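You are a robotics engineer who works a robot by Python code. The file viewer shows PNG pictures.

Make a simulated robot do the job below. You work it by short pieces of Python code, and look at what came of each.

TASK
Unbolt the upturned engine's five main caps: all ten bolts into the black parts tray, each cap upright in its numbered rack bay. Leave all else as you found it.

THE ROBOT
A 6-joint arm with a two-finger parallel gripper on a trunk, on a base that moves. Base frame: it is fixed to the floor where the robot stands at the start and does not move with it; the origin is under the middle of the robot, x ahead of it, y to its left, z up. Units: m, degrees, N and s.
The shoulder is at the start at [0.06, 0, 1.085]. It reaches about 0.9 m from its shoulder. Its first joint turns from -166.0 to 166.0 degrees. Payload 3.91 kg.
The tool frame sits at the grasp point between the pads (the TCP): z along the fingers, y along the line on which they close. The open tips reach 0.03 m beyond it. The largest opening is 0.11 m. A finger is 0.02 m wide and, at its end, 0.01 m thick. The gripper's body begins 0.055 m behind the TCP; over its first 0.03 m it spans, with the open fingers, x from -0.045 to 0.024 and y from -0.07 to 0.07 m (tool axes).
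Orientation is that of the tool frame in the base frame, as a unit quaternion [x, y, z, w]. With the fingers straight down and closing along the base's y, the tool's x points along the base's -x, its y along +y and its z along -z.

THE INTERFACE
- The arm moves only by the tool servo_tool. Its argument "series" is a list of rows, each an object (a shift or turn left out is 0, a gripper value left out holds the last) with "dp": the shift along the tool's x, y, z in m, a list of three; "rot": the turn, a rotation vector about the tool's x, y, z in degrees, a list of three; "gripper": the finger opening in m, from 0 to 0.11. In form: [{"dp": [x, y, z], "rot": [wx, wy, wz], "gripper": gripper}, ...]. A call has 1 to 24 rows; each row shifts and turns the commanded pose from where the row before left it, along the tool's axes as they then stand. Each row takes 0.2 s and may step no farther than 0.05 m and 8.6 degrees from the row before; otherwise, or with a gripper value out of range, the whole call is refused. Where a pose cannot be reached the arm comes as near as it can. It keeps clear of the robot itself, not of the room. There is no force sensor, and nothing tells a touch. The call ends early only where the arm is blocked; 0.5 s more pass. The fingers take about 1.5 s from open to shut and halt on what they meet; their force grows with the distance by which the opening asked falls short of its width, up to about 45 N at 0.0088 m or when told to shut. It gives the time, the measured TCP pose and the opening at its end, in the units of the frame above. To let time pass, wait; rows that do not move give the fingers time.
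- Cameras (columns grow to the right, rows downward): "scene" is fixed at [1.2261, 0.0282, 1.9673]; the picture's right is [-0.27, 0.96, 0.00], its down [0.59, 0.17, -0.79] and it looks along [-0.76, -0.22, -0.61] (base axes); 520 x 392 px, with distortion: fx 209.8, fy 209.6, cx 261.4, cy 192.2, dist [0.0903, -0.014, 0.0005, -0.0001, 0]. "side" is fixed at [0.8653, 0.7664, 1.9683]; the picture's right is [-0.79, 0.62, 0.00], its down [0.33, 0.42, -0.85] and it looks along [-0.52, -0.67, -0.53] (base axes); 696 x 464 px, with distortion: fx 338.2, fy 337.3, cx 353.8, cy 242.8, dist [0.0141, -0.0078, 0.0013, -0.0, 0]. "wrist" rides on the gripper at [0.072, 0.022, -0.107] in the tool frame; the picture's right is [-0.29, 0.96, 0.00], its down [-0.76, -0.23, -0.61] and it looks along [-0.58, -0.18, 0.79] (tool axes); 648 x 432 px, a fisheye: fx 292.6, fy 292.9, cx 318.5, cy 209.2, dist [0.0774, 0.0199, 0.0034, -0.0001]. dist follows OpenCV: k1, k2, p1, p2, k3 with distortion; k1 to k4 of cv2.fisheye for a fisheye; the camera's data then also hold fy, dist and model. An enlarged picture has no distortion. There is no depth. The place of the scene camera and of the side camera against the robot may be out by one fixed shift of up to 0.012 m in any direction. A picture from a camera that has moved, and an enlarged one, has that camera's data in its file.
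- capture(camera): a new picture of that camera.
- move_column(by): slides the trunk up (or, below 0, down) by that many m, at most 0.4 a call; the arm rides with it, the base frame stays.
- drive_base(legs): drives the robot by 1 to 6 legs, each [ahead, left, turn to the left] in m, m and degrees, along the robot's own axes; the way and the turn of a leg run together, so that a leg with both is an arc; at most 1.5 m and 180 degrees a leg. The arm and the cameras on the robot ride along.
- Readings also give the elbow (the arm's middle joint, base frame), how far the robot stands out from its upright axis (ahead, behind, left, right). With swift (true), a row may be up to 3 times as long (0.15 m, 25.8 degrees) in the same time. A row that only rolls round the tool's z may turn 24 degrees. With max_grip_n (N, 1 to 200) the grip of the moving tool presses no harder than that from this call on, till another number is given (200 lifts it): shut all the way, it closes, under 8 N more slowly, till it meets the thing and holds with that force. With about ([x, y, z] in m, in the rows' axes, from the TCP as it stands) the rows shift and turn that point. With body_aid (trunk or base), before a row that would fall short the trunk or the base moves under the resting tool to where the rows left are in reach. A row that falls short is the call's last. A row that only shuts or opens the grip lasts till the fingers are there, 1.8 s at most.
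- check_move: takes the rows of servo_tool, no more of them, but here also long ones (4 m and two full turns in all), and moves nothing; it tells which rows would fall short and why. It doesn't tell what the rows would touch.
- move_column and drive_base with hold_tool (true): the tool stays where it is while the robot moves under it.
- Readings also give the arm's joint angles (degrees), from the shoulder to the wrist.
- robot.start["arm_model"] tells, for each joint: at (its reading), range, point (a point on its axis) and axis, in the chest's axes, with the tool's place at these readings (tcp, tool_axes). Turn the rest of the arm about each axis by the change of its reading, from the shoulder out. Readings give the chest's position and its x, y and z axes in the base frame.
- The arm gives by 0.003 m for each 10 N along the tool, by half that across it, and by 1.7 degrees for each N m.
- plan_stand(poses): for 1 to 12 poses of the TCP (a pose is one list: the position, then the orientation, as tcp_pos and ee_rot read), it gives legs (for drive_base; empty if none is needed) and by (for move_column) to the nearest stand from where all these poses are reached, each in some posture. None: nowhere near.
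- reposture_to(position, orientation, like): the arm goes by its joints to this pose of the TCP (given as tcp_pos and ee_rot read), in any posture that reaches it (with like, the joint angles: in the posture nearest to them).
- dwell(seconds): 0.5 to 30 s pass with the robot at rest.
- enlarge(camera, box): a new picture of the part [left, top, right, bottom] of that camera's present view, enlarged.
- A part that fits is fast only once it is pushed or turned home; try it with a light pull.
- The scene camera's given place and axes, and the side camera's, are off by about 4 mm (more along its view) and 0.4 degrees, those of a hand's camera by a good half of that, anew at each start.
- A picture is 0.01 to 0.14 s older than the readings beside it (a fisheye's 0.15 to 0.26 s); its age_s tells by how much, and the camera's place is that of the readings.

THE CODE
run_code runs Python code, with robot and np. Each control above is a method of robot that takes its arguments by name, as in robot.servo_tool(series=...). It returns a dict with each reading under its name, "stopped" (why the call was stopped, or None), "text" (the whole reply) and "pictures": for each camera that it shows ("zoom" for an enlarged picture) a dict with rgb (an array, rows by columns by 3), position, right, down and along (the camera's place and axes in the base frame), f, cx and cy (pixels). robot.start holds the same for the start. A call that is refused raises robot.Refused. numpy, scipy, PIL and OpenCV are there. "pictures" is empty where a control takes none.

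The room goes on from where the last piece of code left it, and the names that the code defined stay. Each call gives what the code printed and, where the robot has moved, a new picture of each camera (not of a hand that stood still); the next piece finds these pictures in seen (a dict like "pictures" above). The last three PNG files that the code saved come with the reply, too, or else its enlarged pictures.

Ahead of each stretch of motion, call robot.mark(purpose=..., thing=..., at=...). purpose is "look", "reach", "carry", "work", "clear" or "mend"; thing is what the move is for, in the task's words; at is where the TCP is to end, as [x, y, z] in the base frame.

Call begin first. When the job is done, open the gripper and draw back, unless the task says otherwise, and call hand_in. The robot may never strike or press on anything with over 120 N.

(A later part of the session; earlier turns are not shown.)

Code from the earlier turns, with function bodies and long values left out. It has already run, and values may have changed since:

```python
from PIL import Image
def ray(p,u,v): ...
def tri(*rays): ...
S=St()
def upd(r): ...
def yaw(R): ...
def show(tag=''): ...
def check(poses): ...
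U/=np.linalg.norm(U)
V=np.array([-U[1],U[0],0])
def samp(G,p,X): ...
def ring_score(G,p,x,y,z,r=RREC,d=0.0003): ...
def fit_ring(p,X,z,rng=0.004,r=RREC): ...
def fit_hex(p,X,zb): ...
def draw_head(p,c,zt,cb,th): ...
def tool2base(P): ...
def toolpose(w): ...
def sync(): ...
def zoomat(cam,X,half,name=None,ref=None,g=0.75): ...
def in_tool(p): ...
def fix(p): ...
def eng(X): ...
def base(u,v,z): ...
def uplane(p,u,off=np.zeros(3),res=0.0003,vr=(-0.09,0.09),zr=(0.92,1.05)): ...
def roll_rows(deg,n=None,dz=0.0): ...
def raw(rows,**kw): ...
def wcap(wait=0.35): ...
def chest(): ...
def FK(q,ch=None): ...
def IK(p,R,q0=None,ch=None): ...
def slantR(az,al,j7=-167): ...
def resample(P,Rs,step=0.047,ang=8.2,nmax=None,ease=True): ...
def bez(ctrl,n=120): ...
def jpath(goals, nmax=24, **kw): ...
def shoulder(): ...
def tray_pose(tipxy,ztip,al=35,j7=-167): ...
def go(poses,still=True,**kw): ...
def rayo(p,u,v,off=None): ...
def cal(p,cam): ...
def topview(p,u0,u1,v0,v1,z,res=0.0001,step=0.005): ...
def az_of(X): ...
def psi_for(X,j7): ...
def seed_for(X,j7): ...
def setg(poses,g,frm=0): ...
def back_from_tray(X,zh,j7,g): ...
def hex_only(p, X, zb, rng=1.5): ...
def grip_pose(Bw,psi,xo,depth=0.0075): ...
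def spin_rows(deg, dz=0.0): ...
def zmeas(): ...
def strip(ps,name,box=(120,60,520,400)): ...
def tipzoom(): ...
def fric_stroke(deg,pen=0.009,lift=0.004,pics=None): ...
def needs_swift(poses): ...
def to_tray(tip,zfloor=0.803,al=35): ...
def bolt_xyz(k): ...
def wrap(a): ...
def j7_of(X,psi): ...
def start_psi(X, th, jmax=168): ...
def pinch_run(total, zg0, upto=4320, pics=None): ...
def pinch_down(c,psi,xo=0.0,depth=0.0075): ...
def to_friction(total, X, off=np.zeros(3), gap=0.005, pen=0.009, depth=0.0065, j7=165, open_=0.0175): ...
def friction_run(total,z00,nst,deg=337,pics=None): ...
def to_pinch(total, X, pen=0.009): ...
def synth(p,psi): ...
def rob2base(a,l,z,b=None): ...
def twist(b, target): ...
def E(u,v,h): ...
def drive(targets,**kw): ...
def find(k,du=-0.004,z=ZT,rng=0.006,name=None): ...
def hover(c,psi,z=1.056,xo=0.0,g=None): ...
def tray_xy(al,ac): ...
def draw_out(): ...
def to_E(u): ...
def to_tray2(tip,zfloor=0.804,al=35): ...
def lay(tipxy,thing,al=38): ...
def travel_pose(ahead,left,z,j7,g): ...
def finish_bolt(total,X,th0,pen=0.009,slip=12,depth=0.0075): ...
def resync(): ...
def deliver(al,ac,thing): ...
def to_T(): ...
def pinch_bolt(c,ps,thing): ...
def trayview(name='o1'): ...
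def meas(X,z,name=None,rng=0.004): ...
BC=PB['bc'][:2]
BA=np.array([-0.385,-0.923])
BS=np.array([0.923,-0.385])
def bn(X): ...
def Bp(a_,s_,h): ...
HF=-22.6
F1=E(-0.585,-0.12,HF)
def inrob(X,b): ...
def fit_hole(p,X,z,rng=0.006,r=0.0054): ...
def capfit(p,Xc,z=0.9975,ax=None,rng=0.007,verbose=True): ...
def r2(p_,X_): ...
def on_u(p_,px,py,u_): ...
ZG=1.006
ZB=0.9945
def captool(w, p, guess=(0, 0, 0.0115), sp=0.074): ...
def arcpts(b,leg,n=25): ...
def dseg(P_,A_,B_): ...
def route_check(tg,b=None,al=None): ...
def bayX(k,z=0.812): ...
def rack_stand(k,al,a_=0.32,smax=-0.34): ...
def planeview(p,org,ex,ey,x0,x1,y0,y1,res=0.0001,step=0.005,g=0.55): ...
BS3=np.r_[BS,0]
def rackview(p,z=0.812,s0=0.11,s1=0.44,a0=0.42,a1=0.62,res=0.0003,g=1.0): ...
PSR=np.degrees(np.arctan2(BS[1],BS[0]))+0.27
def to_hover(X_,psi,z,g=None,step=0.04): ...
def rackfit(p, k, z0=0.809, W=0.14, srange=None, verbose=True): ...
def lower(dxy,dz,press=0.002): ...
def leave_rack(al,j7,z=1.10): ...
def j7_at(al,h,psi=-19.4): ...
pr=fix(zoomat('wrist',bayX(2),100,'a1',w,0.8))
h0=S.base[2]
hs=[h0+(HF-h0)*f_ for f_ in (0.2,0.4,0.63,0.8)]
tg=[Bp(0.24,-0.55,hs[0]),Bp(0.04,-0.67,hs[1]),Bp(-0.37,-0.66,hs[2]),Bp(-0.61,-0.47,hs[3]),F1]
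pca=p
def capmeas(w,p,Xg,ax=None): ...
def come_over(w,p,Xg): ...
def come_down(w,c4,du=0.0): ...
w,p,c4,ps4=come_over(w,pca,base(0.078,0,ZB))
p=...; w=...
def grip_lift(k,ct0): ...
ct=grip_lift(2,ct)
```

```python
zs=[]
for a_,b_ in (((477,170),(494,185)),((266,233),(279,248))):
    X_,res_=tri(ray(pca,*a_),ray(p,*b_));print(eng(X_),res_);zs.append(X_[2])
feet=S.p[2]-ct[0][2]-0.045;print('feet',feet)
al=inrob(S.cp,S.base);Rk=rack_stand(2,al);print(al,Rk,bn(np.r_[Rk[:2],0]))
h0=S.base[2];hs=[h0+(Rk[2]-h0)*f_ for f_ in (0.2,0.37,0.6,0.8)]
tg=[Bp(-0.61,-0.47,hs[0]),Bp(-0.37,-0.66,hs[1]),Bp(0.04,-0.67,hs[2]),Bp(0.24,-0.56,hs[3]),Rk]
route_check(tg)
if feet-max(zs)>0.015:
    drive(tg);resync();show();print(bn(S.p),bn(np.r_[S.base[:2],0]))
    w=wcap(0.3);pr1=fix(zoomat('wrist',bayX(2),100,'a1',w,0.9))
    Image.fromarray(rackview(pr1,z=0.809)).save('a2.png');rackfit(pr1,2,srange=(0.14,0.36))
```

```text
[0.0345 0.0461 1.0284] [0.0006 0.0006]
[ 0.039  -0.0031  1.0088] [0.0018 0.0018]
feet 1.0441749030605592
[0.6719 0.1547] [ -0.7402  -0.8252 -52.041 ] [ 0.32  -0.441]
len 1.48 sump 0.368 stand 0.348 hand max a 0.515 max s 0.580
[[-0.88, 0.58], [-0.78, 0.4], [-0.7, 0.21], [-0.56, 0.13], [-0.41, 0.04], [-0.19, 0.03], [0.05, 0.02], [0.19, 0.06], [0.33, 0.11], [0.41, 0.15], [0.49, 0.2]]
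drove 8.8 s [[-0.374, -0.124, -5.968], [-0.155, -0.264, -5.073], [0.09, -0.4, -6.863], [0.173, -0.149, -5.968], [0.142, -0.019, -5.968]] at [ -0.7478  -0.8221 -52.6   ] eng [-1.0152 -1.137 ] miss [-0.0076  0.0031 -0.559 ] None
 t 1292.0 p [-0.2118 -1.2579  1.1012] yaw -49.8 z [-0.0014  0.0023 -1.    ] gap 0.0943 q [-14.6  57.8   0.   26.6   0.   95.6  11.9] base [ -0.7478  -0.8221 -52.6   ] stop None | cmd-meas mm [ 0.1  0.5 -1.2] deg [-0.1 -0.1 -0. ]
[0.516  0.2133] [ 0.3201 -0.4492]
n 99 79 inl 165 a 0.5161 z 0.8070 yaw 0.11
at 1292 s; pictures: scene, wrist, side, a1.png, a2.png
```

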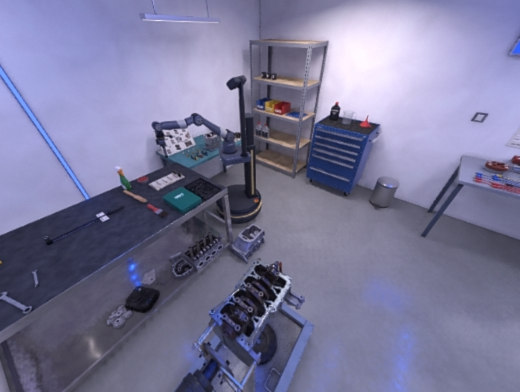

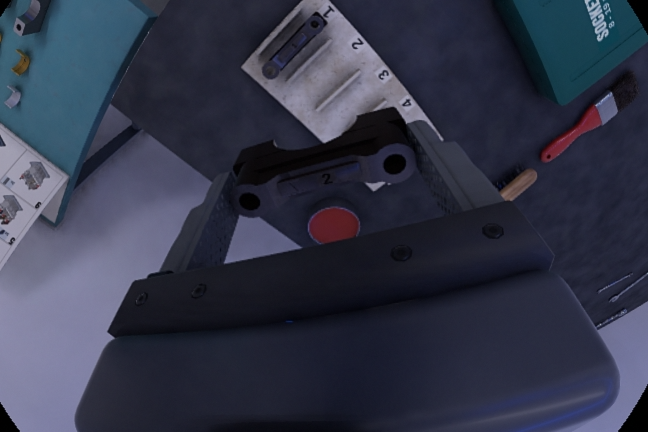

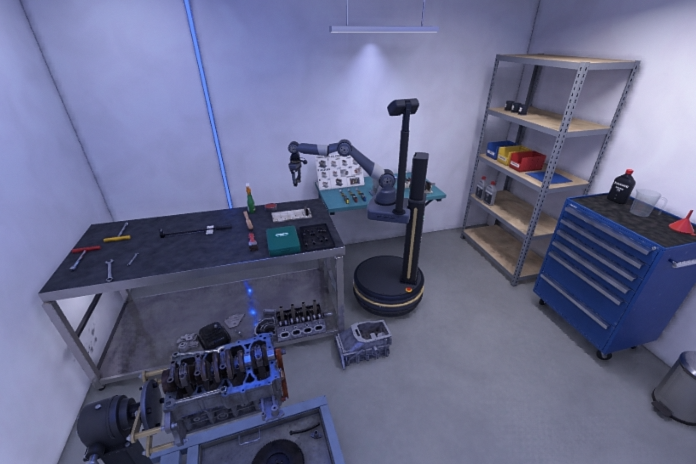

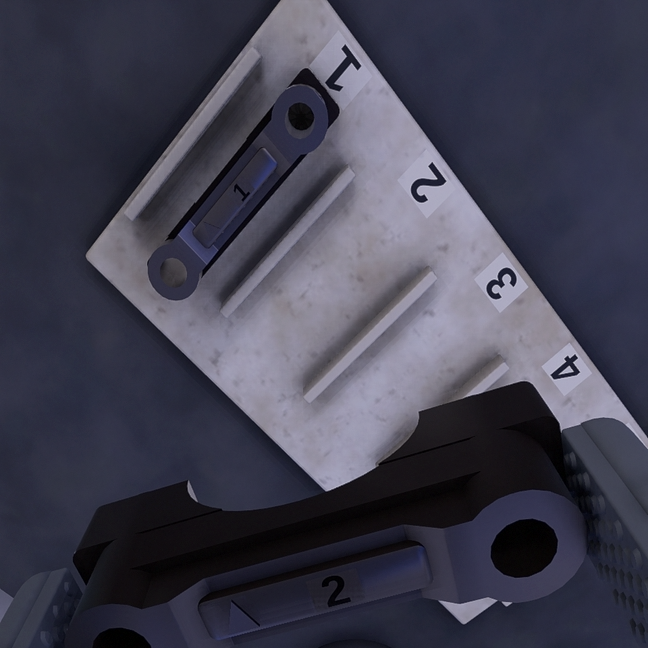

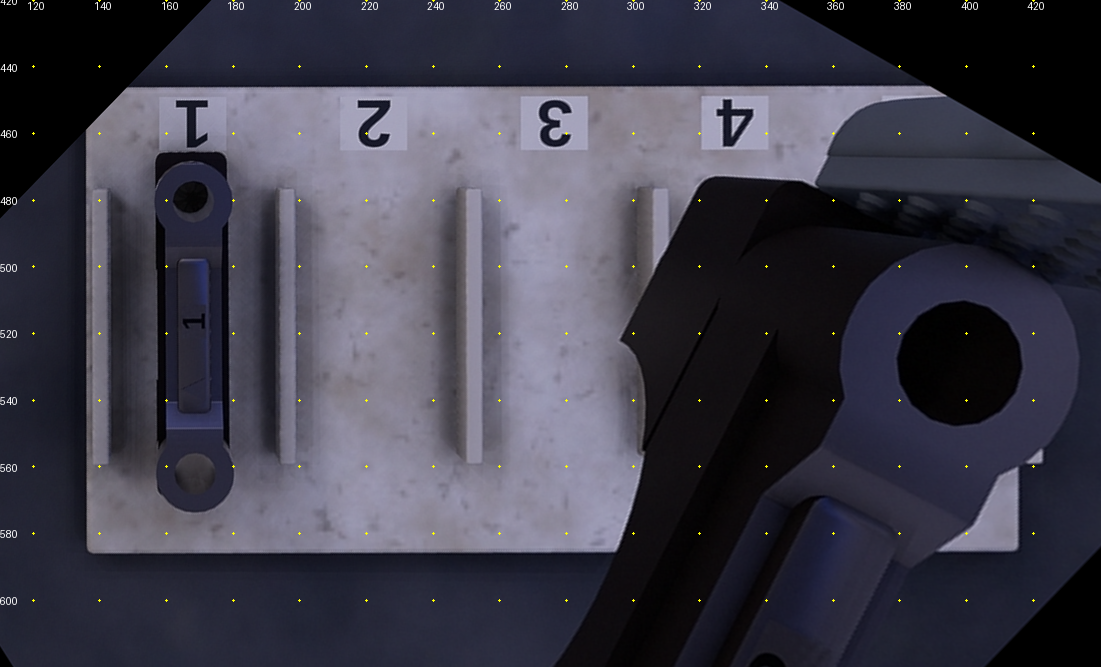

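```python
def set_down(k,a_,s_,ct):
    X_=np.r_[BC+a_*BA+s_*BS,0.809]
    robot.mark(purpose='carry',thing='main cap %d'%k,at=[float(X_[0]),float(X_[1]),0.866])
    poses=to_hover(X_,PSR-0.1-ct[1],0.92);t_=check(poses)
    if 'every row' not in t_: print(t_);return None
    go(poses);show();print(bn(S.p))
    w=wcap(0.1);p=fix(zoomat('wrist',S.p+[0,0,-0.03],180,None,w));ct=captool(w,p);print('  in tool',np.round(ct[0]*1e3,1),ct[1])
    pr=fix(zoomat('wrist',X_-0.01*BS3,150,None,w))
    Image.fromarray(rackview(pr,z=0.809,s0=s_-0.09,s1=s_+0.12,res=0.00025)).save('a3.png')
    ra,rz,ry=rackfit(pr,k,srange=(max(0.14,s_-0.08),min(0.41,s_+0.12)));tp,tR=toolpose(w)
    if abs(rz-0.809)>0.004 or abs(ra-a_)>0.006: print('odd rack fit');return None
    dxy=(ra-bn(ct[2])[0])*BA+(s_-bn(ct[2])[1])*BS;dz=ct[2][2]-0.045-rz;print('  dxy',dxy,'dz',dz)
    lower(dxy,dz,press=0.002)
    w=wcap(0.1);p=fix(zoomat('wrist',S.p+[0,0,-0.03],180,'a1',w,0.7));ct=captool(w,p);print('  in tool',np.round(ct[0]*1e3,1),ct[1],'lag mm %.1f %.1f'%((S.p[2]-S.cp[2])*1e3,(S.r['tcp_pos'][2]-S.cp[2])*1e3))
    try:
        _,rz2,_=rackfit(p,k,srange=(max(0.14,s_-0.08),min(0.41,s_+0.08)));print('  feet above floor mm %.1f'%((ct[2][2]-0.045-rz2)*1e3))
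    except Exception as e_: print(e_)
    zoomat('side',S.p+[0,0,-0.04],14,'a2')
    return ct
ct2=set_down(2,0.5161,0.2222,ct)
```

```text
t 1293.5 p [-0.203  -1.2614  0.9197] yaw -22.5 z [ 0.  0. -1.] gap 0.0943 q [-14.8  67.7   0.   38.8   0.1  73.3 -15.3] base [ -0.7478  -0.8221 -52.6   ] stop None | cmd-meas mm [-0.6 -0.1  0.3] deg [ 0.  -0.  -0.2]
[0.5158 0.2228]
  in tool [-0.4 -0.6 11.9] 0.038482669730399266
n 71 67 inl 131 a 0.5167 z 0.8063 yaw -0.03
  dxy [-0.0014  0.001 ] dz 0.05714388153993466
 t 1295.2 p [-0.2054 -1.2618  0.8671] yaw -22.5 z [-0.0039  0.0008 -1.    ] gap 0.0943 q [-14.8  72.2   0.   39.7  -0.1  68.2 -15.1] base [ -0.7478  -0.822  -52.6   ] stop None | cmd-meas mm [ 0.4  1.3 -6.2] deg [-0.  -0.2 -0.2]
  in tool [-0.3 -0.6 11.8] 0.06713855820095205 lag mm 4.2 6.2
n 53 52 inl 85 a 0.5166 z 0.8085 yaw 0.28
  feet above floor mm -0.2
at 1295 s; pictures: scene, wrist, side, a3.png, a1.png, a2.png
```

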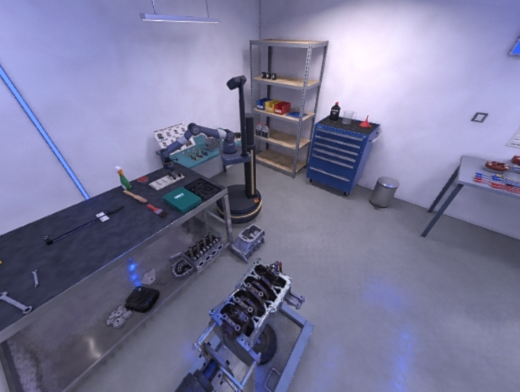

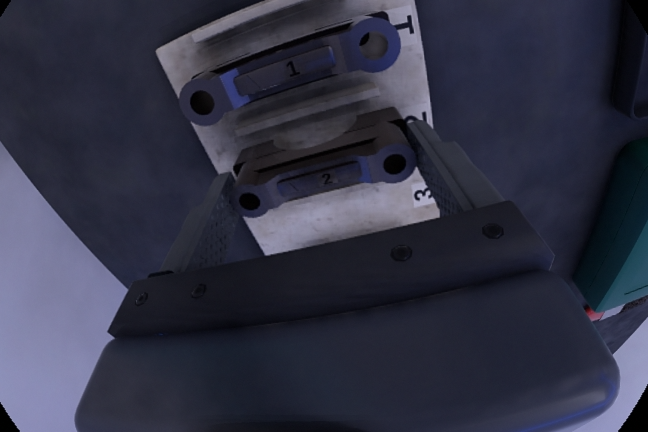

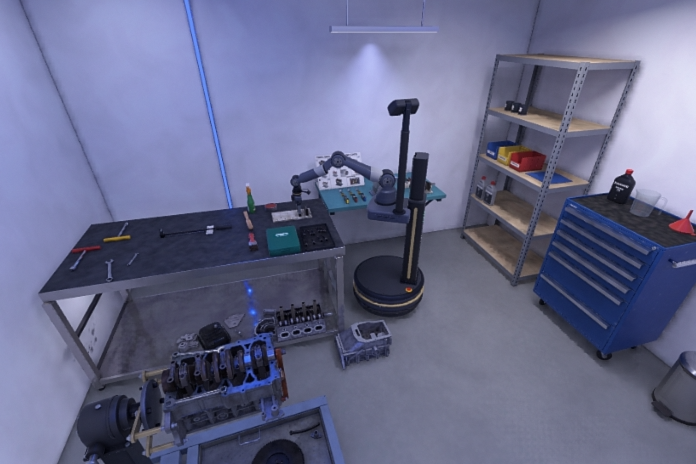

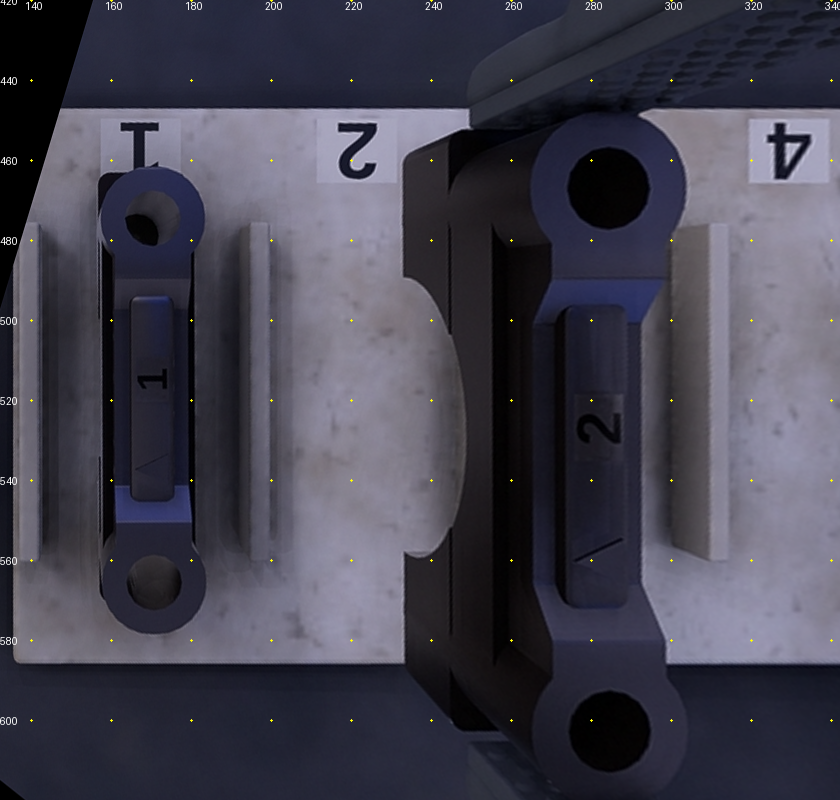

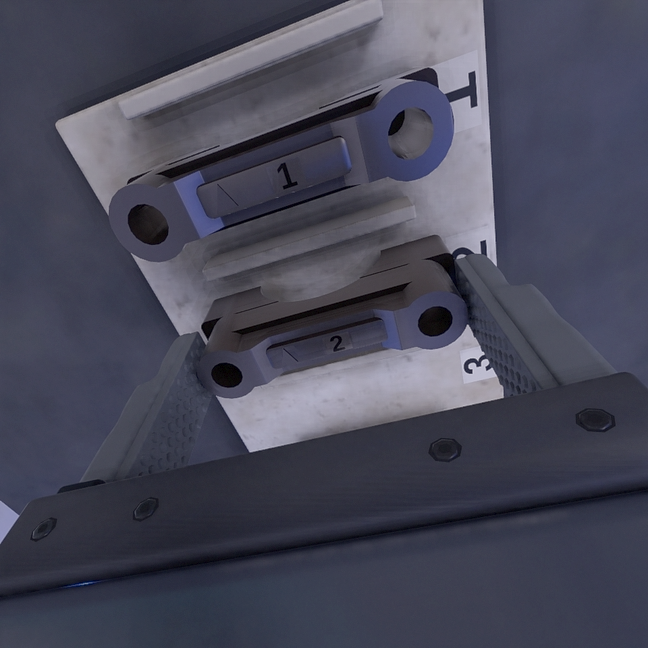

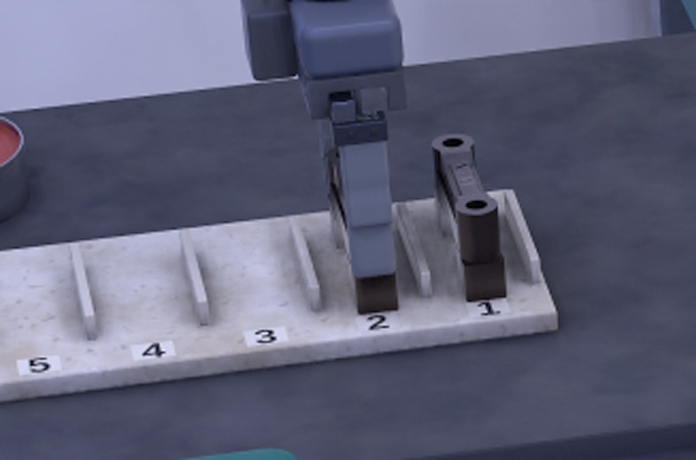

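```python
ALL=np.array([0.64,0.155]);UC={3:0.159,4:0.239,5:0.319}
def left_stand(k,al=ALL,v_=0.598):
    du=np.sqrt(al@al-v_**2);b=E(UC[k]-du,v_,0);dv=base(UC[k],0,0)[:2]-b[:2];b[2]=np.degrees(np.arctan2(dv[1],dv[0])-np.arctan2(al[1],al[0]));return b
def with_headings(pts,h0,h1,b0):
    P_=np.array([b0[:2]]+[x[:2] for x in pts]);L=np.cumsum(np.linalg.norm(np.diff(P_,axis=0),axis=1))
    return [np.r_[x[:2],h0+(h1-h0)*l_/L[-1]] for x,l_ in zip(pts,L)]
WAY=[Bp(0.24,-0.55,0),Bp(0.04,-0.665,0),Bp(-0.35,-0.655,0),E(-0.48,0.535,0),E(-0.30,0.605,0)]
def release(k,nxt):
    Lk=left_stand(nxt);poses=leave_rack(ALL,j7_at(ALL,Lk[2]),1.11);t_=check(poses);print(len(poses),t_)
    assert 'every row' in t_
    robot.mark(purpose='clear',thing='main cap %d'%k,at=[float(x) for x in poses[-1][0]])
    raw([{'gripper':0.11}]);show();assert S.gap>0.107
    go(poses,still=False);show()
    zoomat('side',bayX(3),14,'a2');zoomat('scene',bayX(3),12,'a3')
    tg=with_headings(WAY+[Lk],S.base[2],Lk[2],S.base);route_check(tg);return tg
tg=release(2,3);print(np.round(tg,3))
```

```text
8 every row is in reach
 t 1295.8 p [-0.2046 -1.2615  0.8624] yaw -22.5 z [-0.0039  0.0008 -1.    ] gap 0.1093 q [-14.8  72.4   0.   39.8  -0.1  67.7 -15.1] base [ -0.7478  -0.8221 -52.6   ] stop None | cmd-meas mm [-0.4  1.  -1.5] deg [-0.  -0.2 -0.2]
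 t 1297.9 p [-0.2379 -1.2357  1.1116] yaw 26.3 z [ 0.0039  0.0009 -1.    ] gap 0.1093 q [-14.6  50.1   0.   38.8   0.2  90.9 -64.2] base [ -0.7478  -0.8221 -52.6   ] stop None | cmd-meas mm [ 2.  -0.6 -1.6] deg [-0.1  0.2 -0.1]
len 2.35 sump 0.373 stand 0.338 hand max a 0.505 max s 0.659
[[0.51, 0.18], [0.48, 0.13], [0.45, 0.07], [0.38, 0.01], [0.31, -0.06], [0.17, -0.08], [0.01, -0.09], [-0.34, 0.04], [-0.75, 0.3], [-0.86, 0.42], [-0.89, 0.49], [-0.89, 0.55], [-0.89, 0.63]]
[[ -0.81   -0.709 -55.112]
 [ -0.839  -0.48  -59.612]
 [ -0.68   -0.124 -67.222]
 [  0.313   0.577 -90.925]
 [  0.506   0.583 -94.692]
 [  0.676   0.516 -98.269]]
at 1298 s; pictures: scene, wrist, side, a2.png, a3.png
```

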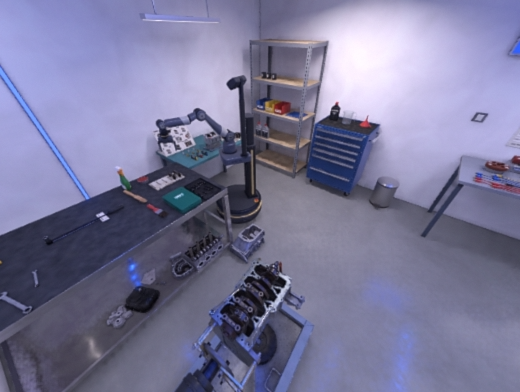

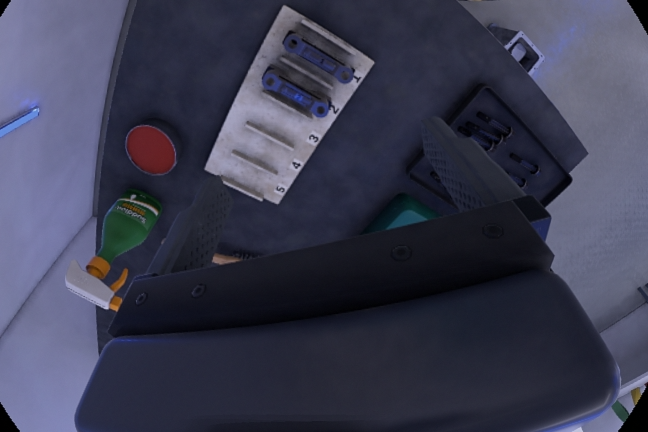

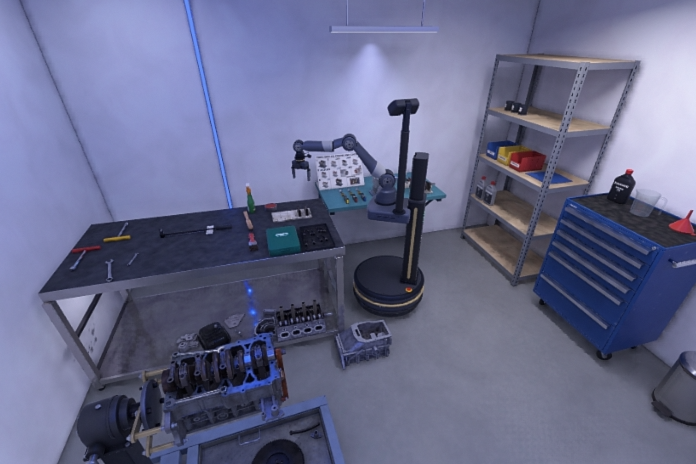

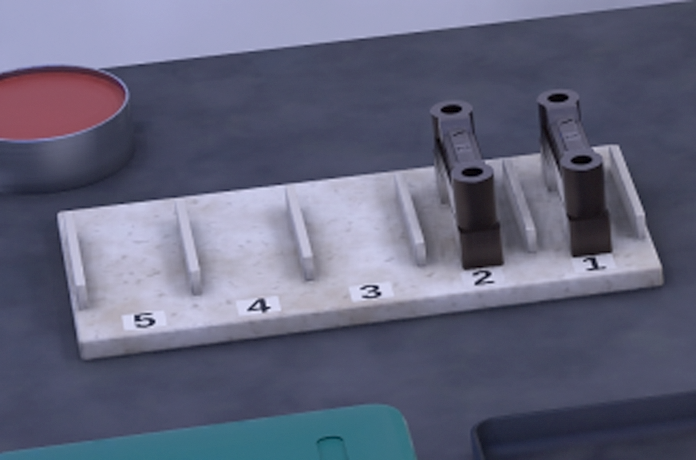

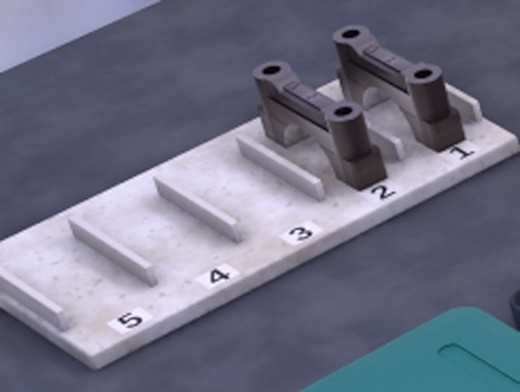

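```python
def fetch(k,tg):
    robot.mark(purpose='reach',thing='main cap %d'%k,at=[float(x) for x in base(UC[k],0,ZG)])
    r_=drive(tg[:4]);assert not r_['stopped']
    route_check(tg[4:]);r_=drive(tg[4:]);assert not r_['stopped']
    resync();show();print(eng(S.p))
    w=wcap(0.3);p=fix(zoomat('wrist',base(UC[k],0,ZB),110,'a1',w,0.6))
    Image.fromarray(topview(p,UC[k]-0.04,UC[k]+0.04,-0.08,0.08,ZB,res=0.00018,step=0.01)).save('a2.png')
    capmeas(w,p,base(UC[k],0,ZB));return w,p
w,pca=fetch(3,tg)
```

```text
drove 10.5 s [[-0.128, 0.016, -2.512], [-0.209, 0.099, -4.5], [-0.247, 0.302, -7.61], [-0.504, 1.115, -23.703]] at [  0.3122   0.594  -89.7   ] eng [-0.486   0.5509] miss [-0.0004  0.017   1.2248] None
len 0.38 sump 1.094 stand 0.338 hand max a -0.866 max s 0.659
[[-0.87, 0.38], [-0.88, 0.44], [-0.9, 0.51], [-0.89, 0.58], [-0.88, 0.65]]
drove 2.8 s [[0.003, 0.194, -4.992], [0.048, 0.177, -3.577]] at [  0.6811   0.5203 -98.1   ] eng [-0.1136  0.604 ] miss [0.005  0.0046 0.1693] None
 t 1311.2 p [ 0.7397 -0.1332  1.1117] yaw -19.3 z [ 0.0024 -0.0013 -1.    ] gap 0.1093 q [-14.5  50.    0.   38.9   0.2  90.9 -64.2] base [  0.6811   0.5203 -98.1   ] stop None | cmd-meas mm [ 0.4  0.1 -1.7] deg [ 0.  0. -0.]
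[0.1589 0.007  1.1117]
centre [156.3128   0.3296 994.5   ] spacing 73.62 psi -18.64 r [np.float64(5.63), np.float64(5.66)] res [np.float64(0.068), np.float64(0.062)] sc [np.float64(0.99), np.float64(1.0)]
  cap [156.7   0.2 993.4] tool frame [  2.6  -6.8 118.4] dpsi 0.65 tilt [ 0.0024 -0.0013]
at 1311 s; pictures: scene, wrist, side, a1.png, a2.png
```

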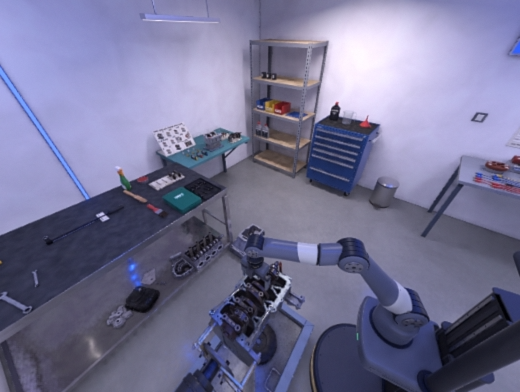

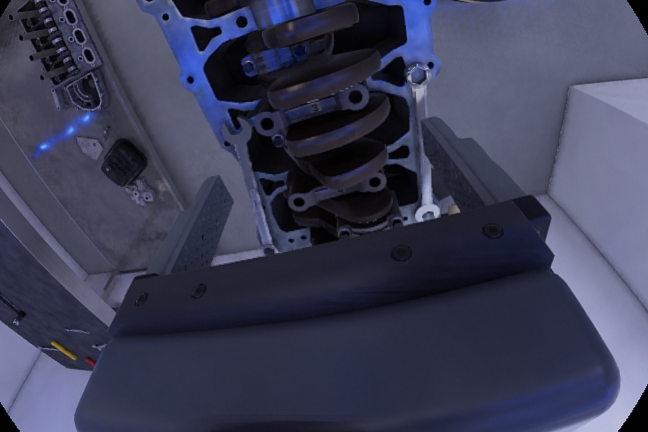

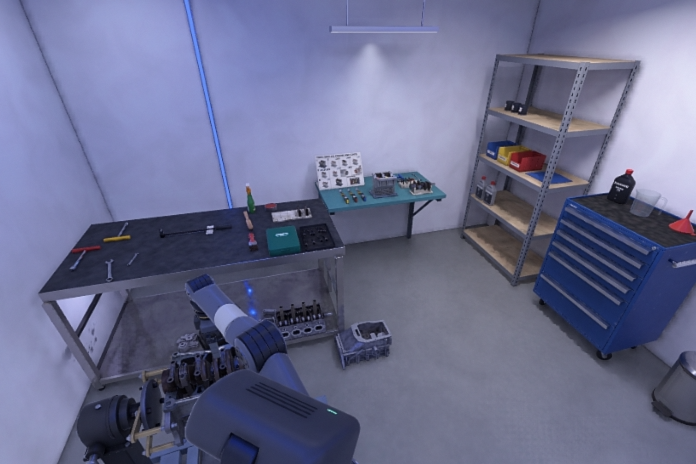

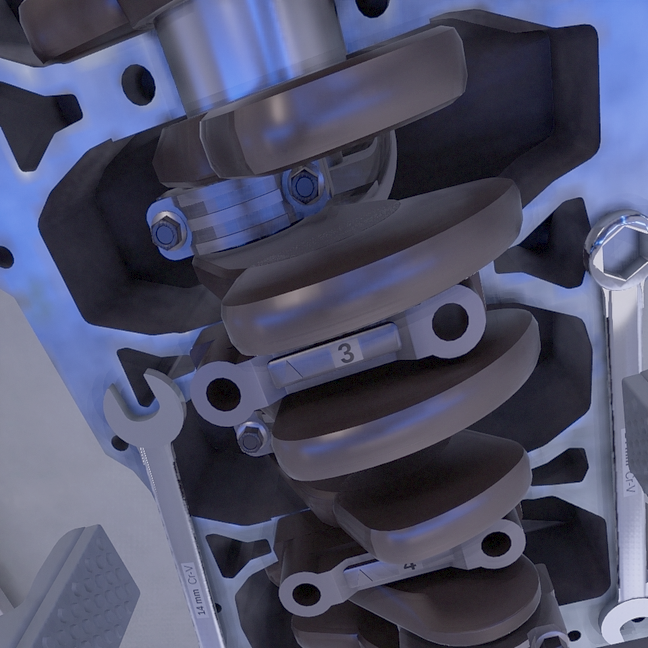

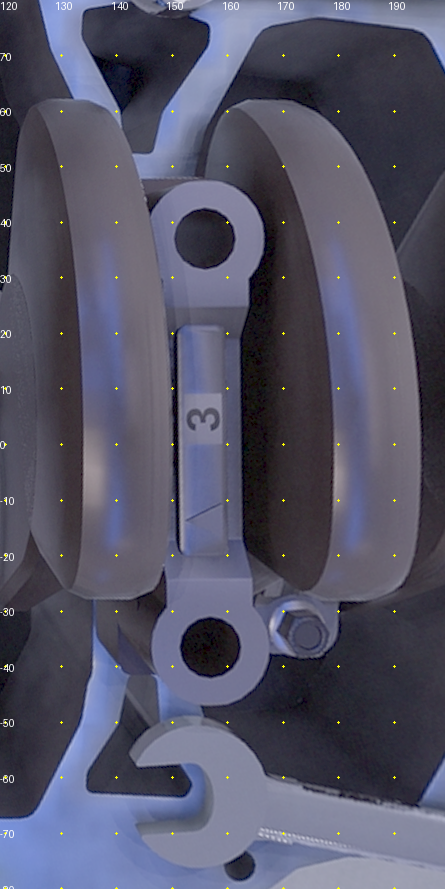

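```python
w,p,c4,ps4=come_over(w,pca,base(0.1565,0,ZB))
Image.fromarray(topview(p,UC[3]-0.04,UC[3]+0.04,-0.08,0.08,ZB,res=0.00018,step=0.01)).save('a2.png')
```

```text
centre [156.3214   0.3253 994.5   ] spacing 73.62 psi -18.65 r [np.float64(5.64), np.float64(5.66)] res [np.float64(0.073), np.float64(0.058)] sc [np.float64(0.99), np.float64(1.0)]
  cap [156.7   0.2 993.3] tool frame [  2.5  -6.8 118.4] dpsi 0.64 tilt [ 0.0024 -0.0013]
 t 1312.3 p [ 0.7375 -0.14    1.0532] yaw -18.6 z [ 0.0016 -0.0023 -1.    ] gap 0.1093 q [-14.1  52.7   0.   44.3   0.2  83.  -65.1] base [  0.6812   0.5203 -98.1   ] stop None | cmd-meas mm [-1.8  1.1 -1.2] deg [ 0.1  0.1 -0. ]
centre [160.021    0.1137 994.5   ] spacing 73.30 psi -18.65 r [np.float64(5.66), np.float64(5.67)] res [np.float64(0.062), np.float64(0.081)] sc [np.float64(1.0), np.float64(0.99)]
  cap [160.7  -0.1 992.9] tool frame [-1.3 -2.1 59.3] dpsi 0.05 tilt [0.0025 0.0029]
at 1312 s; pictures: scene, wrist, side, a1.png, a2.png
```

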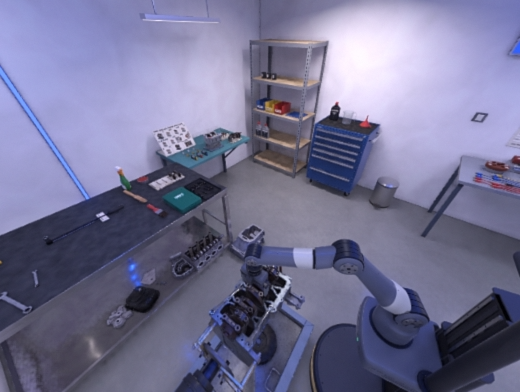

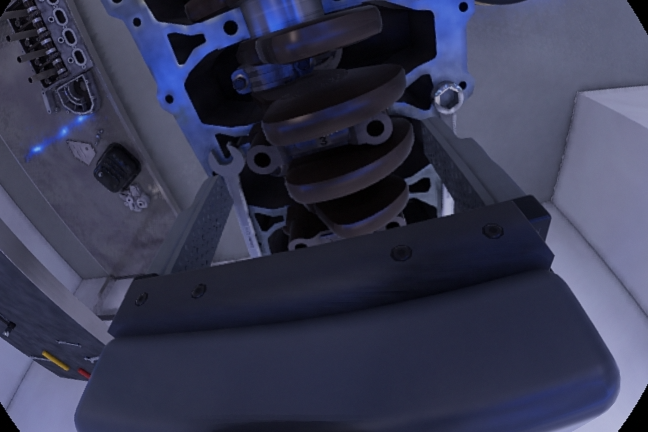

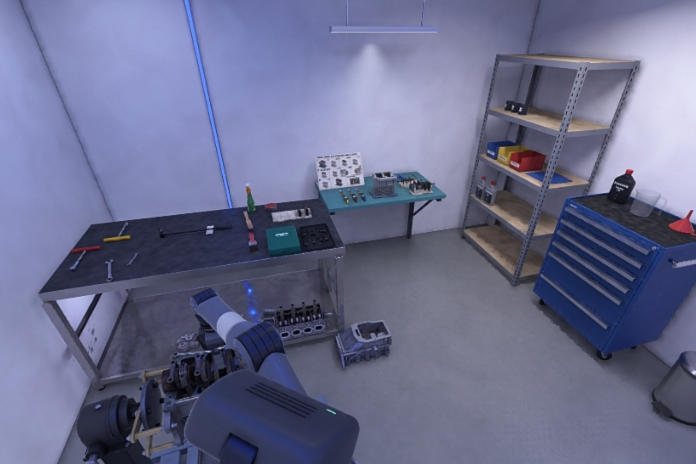

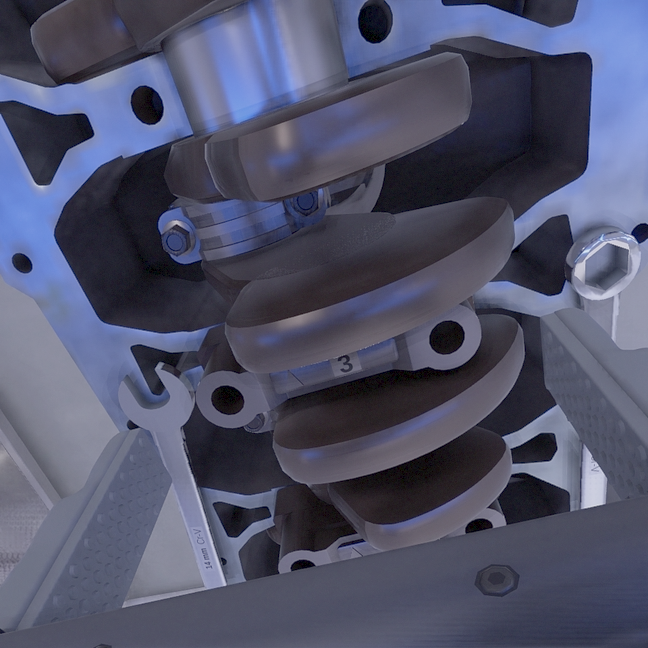

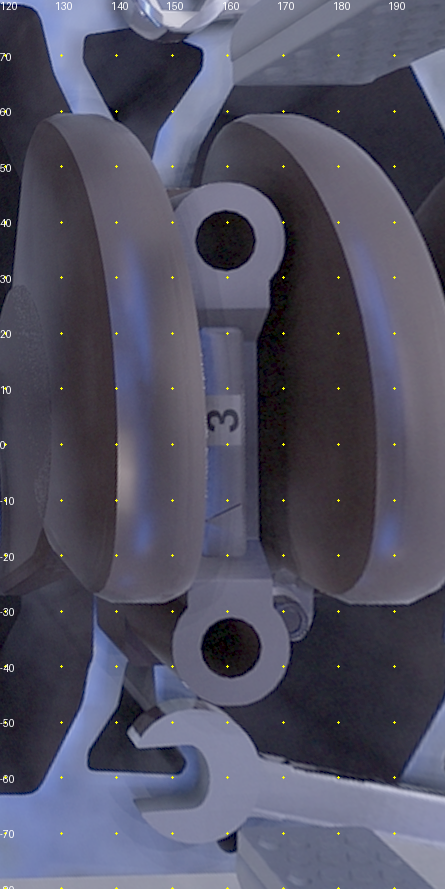

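```python
w,p,ct=come_down(w,c4,du=-0.0002)
```

```text
shift [ 1.2 -1.9]
 t 1313.6 p [ 0.7384 -0.1394  1.0075] yaw -18.9 z [ 0.0016 -0.0023 -1.    ] gap 0.1093 q [-14.2  55.2   0.   47.6   0.2  77.1 -65.1] base [  0.6812   0.5203 -98.1   ] stop None | cmd-meas mm [-2.2 -1.7 -1.5] deg [0.1 0.1 0.2]
  in tool [ 0.1  0.3 13. ] 0.07241467918231592
at 1314 s; pictures: scene, wrist, side, a2.png
```

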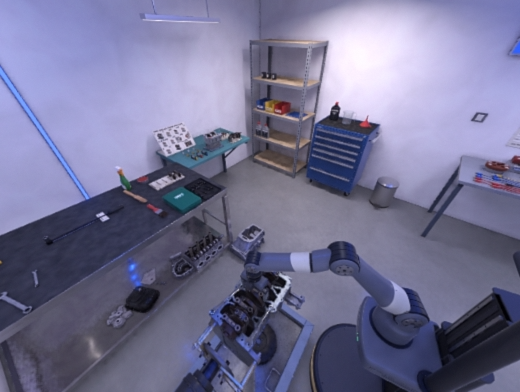

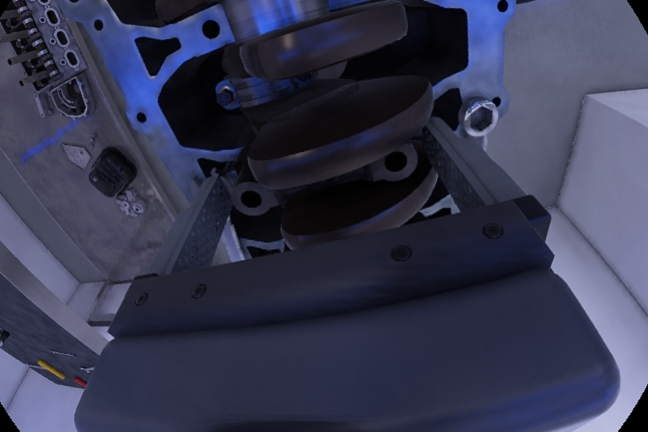

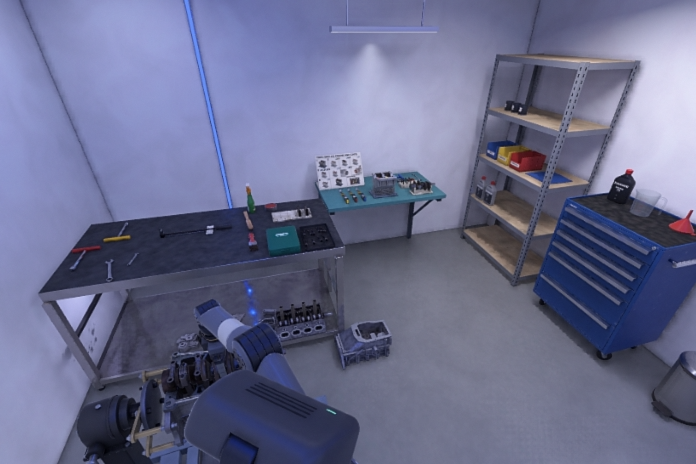

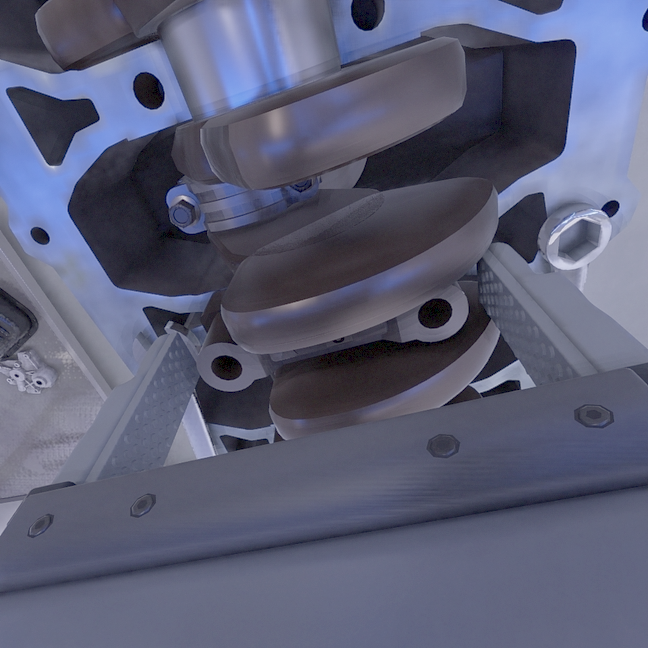

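```python
def grip_lift(k,ct0,top=1.11):
    raw([{'gripper':0.0}]);show()
    if not 0.092<S.gap<0.098: print('odd gap');return None
    robot.mark(purpose='carry',thing='main cap %d'%k,at=[float(x) for x in bayX(k,0.866)])
    p0=S.cp.copy()
    go([(p0+[0,0,dz],S.cR,None) for dz in (0.002,0.006,0.012,0.02)]);show()
    w=wcap(0.0);p=fix(zoomat('wrist',S.p+[0,0,-0.02],180,'a1',w,0.5));ct=captool(w,p);print('  in tool',np.round(ct[0]*1e3,1),ct[1])
    if abs(ct[0][2]-ct0[0][2])>0.003 or S.cp[2]-S.p[2]>0.0045: print('not following');return None
    go(resample([S.cp.copy(),np.r_[p0[:2],top]],[S.cR]*2,step=0.016));show()
    w=wcap(0.0);p=fix(zoomat('wrist',S.p+[0,0,-0.02],180,'a1',w,0.5));ct=captool(w,p);print('  in tool',np.round(ct[0]*1e3,1),ct[1])
    return ct
ct=grip_lift(3,ct)
zoomat('scene',base(0.18,0,1.0),32,'a2')
def plan_back(k,a_=0.33,smax=-0.335):
    al=inrob(S.cp,S.base);Rk=rack_stand(k,al,a_,smax);print(al,Rk,bn(np.r_[Rk[:2],0]))
    tg=with_headings(WAY[::-1]+[Rk],S.base[2],Rk[2],S.base);route_check(tg);return tg
tg=plan_back(3)
```

```text
t 1314.7 p [ 0.7382 -0.1392  1.0074] yaw -18.9 z [ 0.  0. -1.] gap 0.0946 q [-14.2  55.2   0.   47.5   0.1  77.3 -65. ] base [  0.6812   0.5203 -98.1   ] stop None | cmd-meas mm [-2.  -1.9 -1.4] deg [0.  0.  0.2]
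 t 1315.9 p [ 0.7385 -0.1426  1.0277] yaw -18.8 z [ 0.0003  0.002  -1.    ] gap 0.0946 q [-14.2  54.4   0.   45.4   0.   80.2 -65. ] base [  0.6812   0.5203 -98.1   ] stop None | cmd-meas mm [-2.3  1.5 -1.7] deg [-0.1  0.   0.1]
  in tool [-0.3 -0.5 12.3] 0.05948740846804412
 t 1317.7 p [ 0.738  -0.1402  1.1125] yaw -18.8 z [ 0.0007  0.0039 -1.    ] gap 0.0946 q [-14.2  51.7   0.   35.9   0.   92.6 -65. ] base [  0.6812   0.5203 -98.1   ] stop None | cmd-meas mm [-1.8 -0.9 -2.5] deg [-0.2  0.   0.1]
  in tool [-0.3 -0.5 12.4] 0.02153426749305254
[0.6471 0.1476] [ -0.6715  -0.8647 -51.6802] [ 0.3301 -0.3624]
len 2.43 sump 0.373 stand 0.341 hand max a 0.515 max s 0.658
[[-0.88, 0.66], [-0.89, 0.58], [-0.89, 0.51], [-0.87, 0.44], [-0.84, 0.37], [-0.51, 0.14], [-0.07, -0.07], [0.12, -0.09], [0.28, -0.07], [0.37, -0.02], [0.44, 0.05], [0.48, 0.13], [0.51, 0.23]]
at 1318 s; pictures: scene, wrist, side, a1.png, a2.png
```

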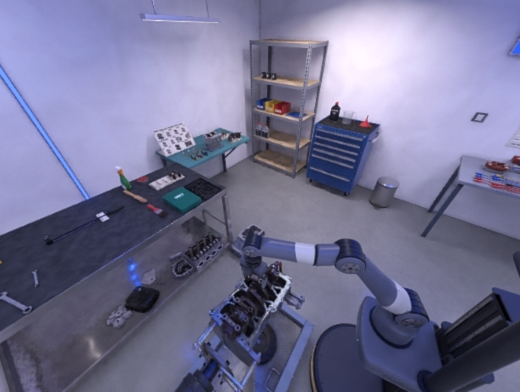

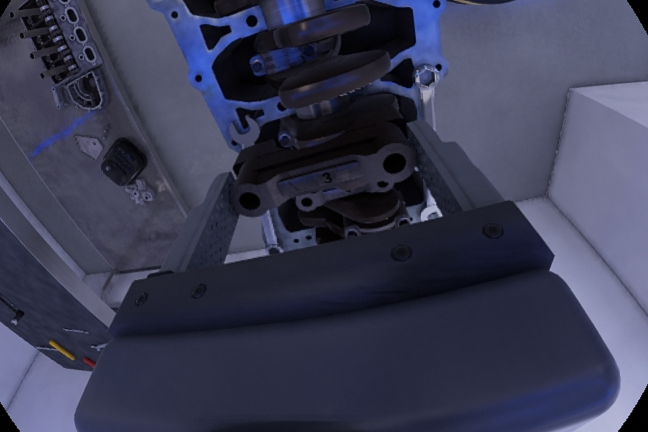

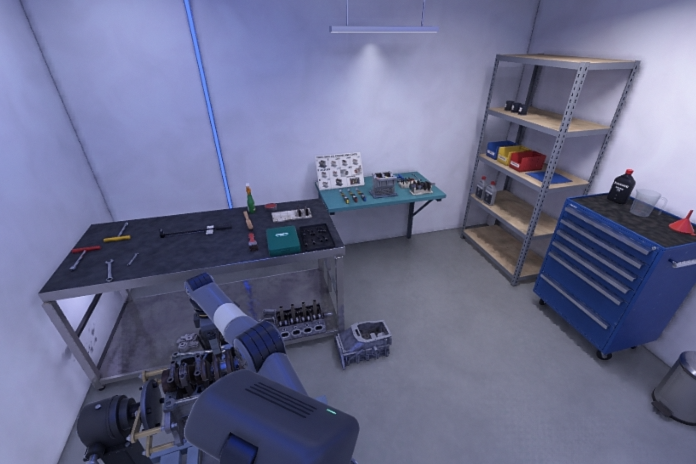

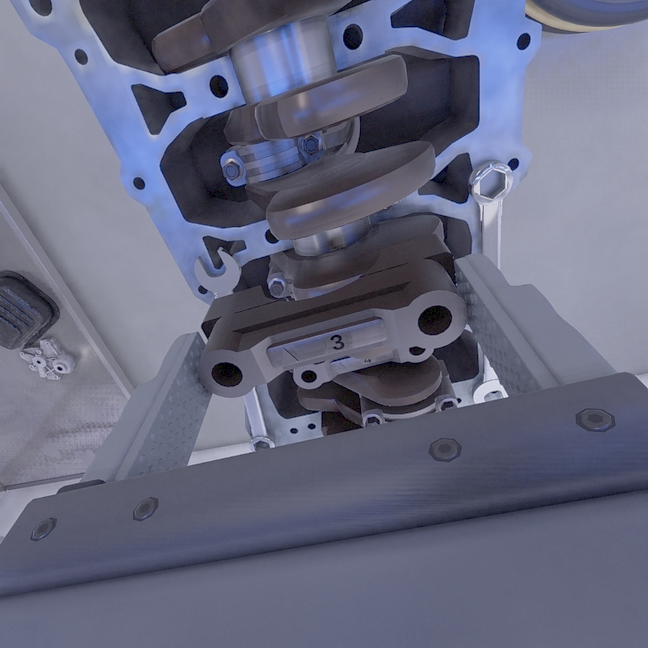

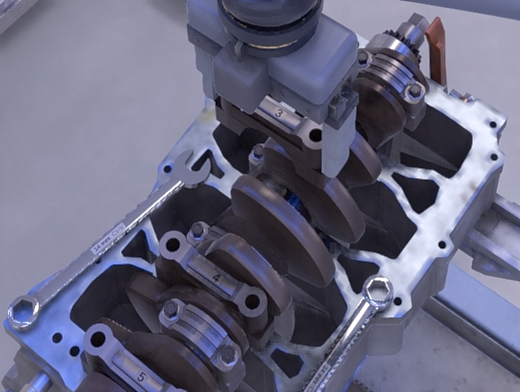

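```python
def bring(k,tg):
    r_=drive(tg[:4]);assert not r_['stopped']
    r_=drive(tg[4:]);assert not r_['stopped']
    resync();show();print(bn(S.p),bn(np.r_[S.base[:2],0]))
    w=wcap(0.3);p=fix(zoomat('wrist',S.p+[0,0,-0.03],180,None,w));ct=captool(w,p);print('  in tool',np.round(ct[0]*1e3,1),ct[1])
    pr1=fix(zoomat('wrist',bayX(min(k,4)),110,'a1',w,0.9))
    Image.fromarray(rackview(pr1,z=0.809)).save('a2.png')
    try: rackfit(pr1,k,srange=(0.14,0.41))
    except Exception as e_: print(e_)
    return ct
ct=bring(3,tg)
```

```text
drove 10.6 s [[-0.043, -0.181, 3.572], [0.015, -0.193, 3.699], [0.506, -1.114, 23.272], [0.249, -0.3, 7.472]] at [ -0.833   -0.4862 -59.8   ] eng [-1.2072 -0.8484] miss [ 0.0062 -0.0057  0.2854] None
drove 3.0 s [[0.201, -0.1, 4.133], [0.207, 0.02, 3.987]] at [ -0.6748  -0.8591 -51.9   ] eng [-0.934  -1.1476] miss [-0.0033  0.0056 -0.2198] None
 t 1331.3 p [-0.1589 -1.2739  1.1137] yaw 27.5 z [-0.0007 -0.0007 -1.    ] gap 0.0946 q [-14.2  51.3   0.   36.3   0.   92.3 -65. ] base [ -0.6748  -0.8591 -51.9   ] stop None | cmd-meas mm [ 0.6  0.4 -3.7] deg [ 0.  -0.  -0.1]
[0.5104 0.2683] [ 0.3262 -0.3676]
  in tool [-0.2 -0.5 12.3] 0.18253036825822733
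n 117 100 inl 196 a 0.5164 z 0.8100 yaw 0.20
at 1331 s; pictures: scene, wrist, side, a1.png, a2.png
```

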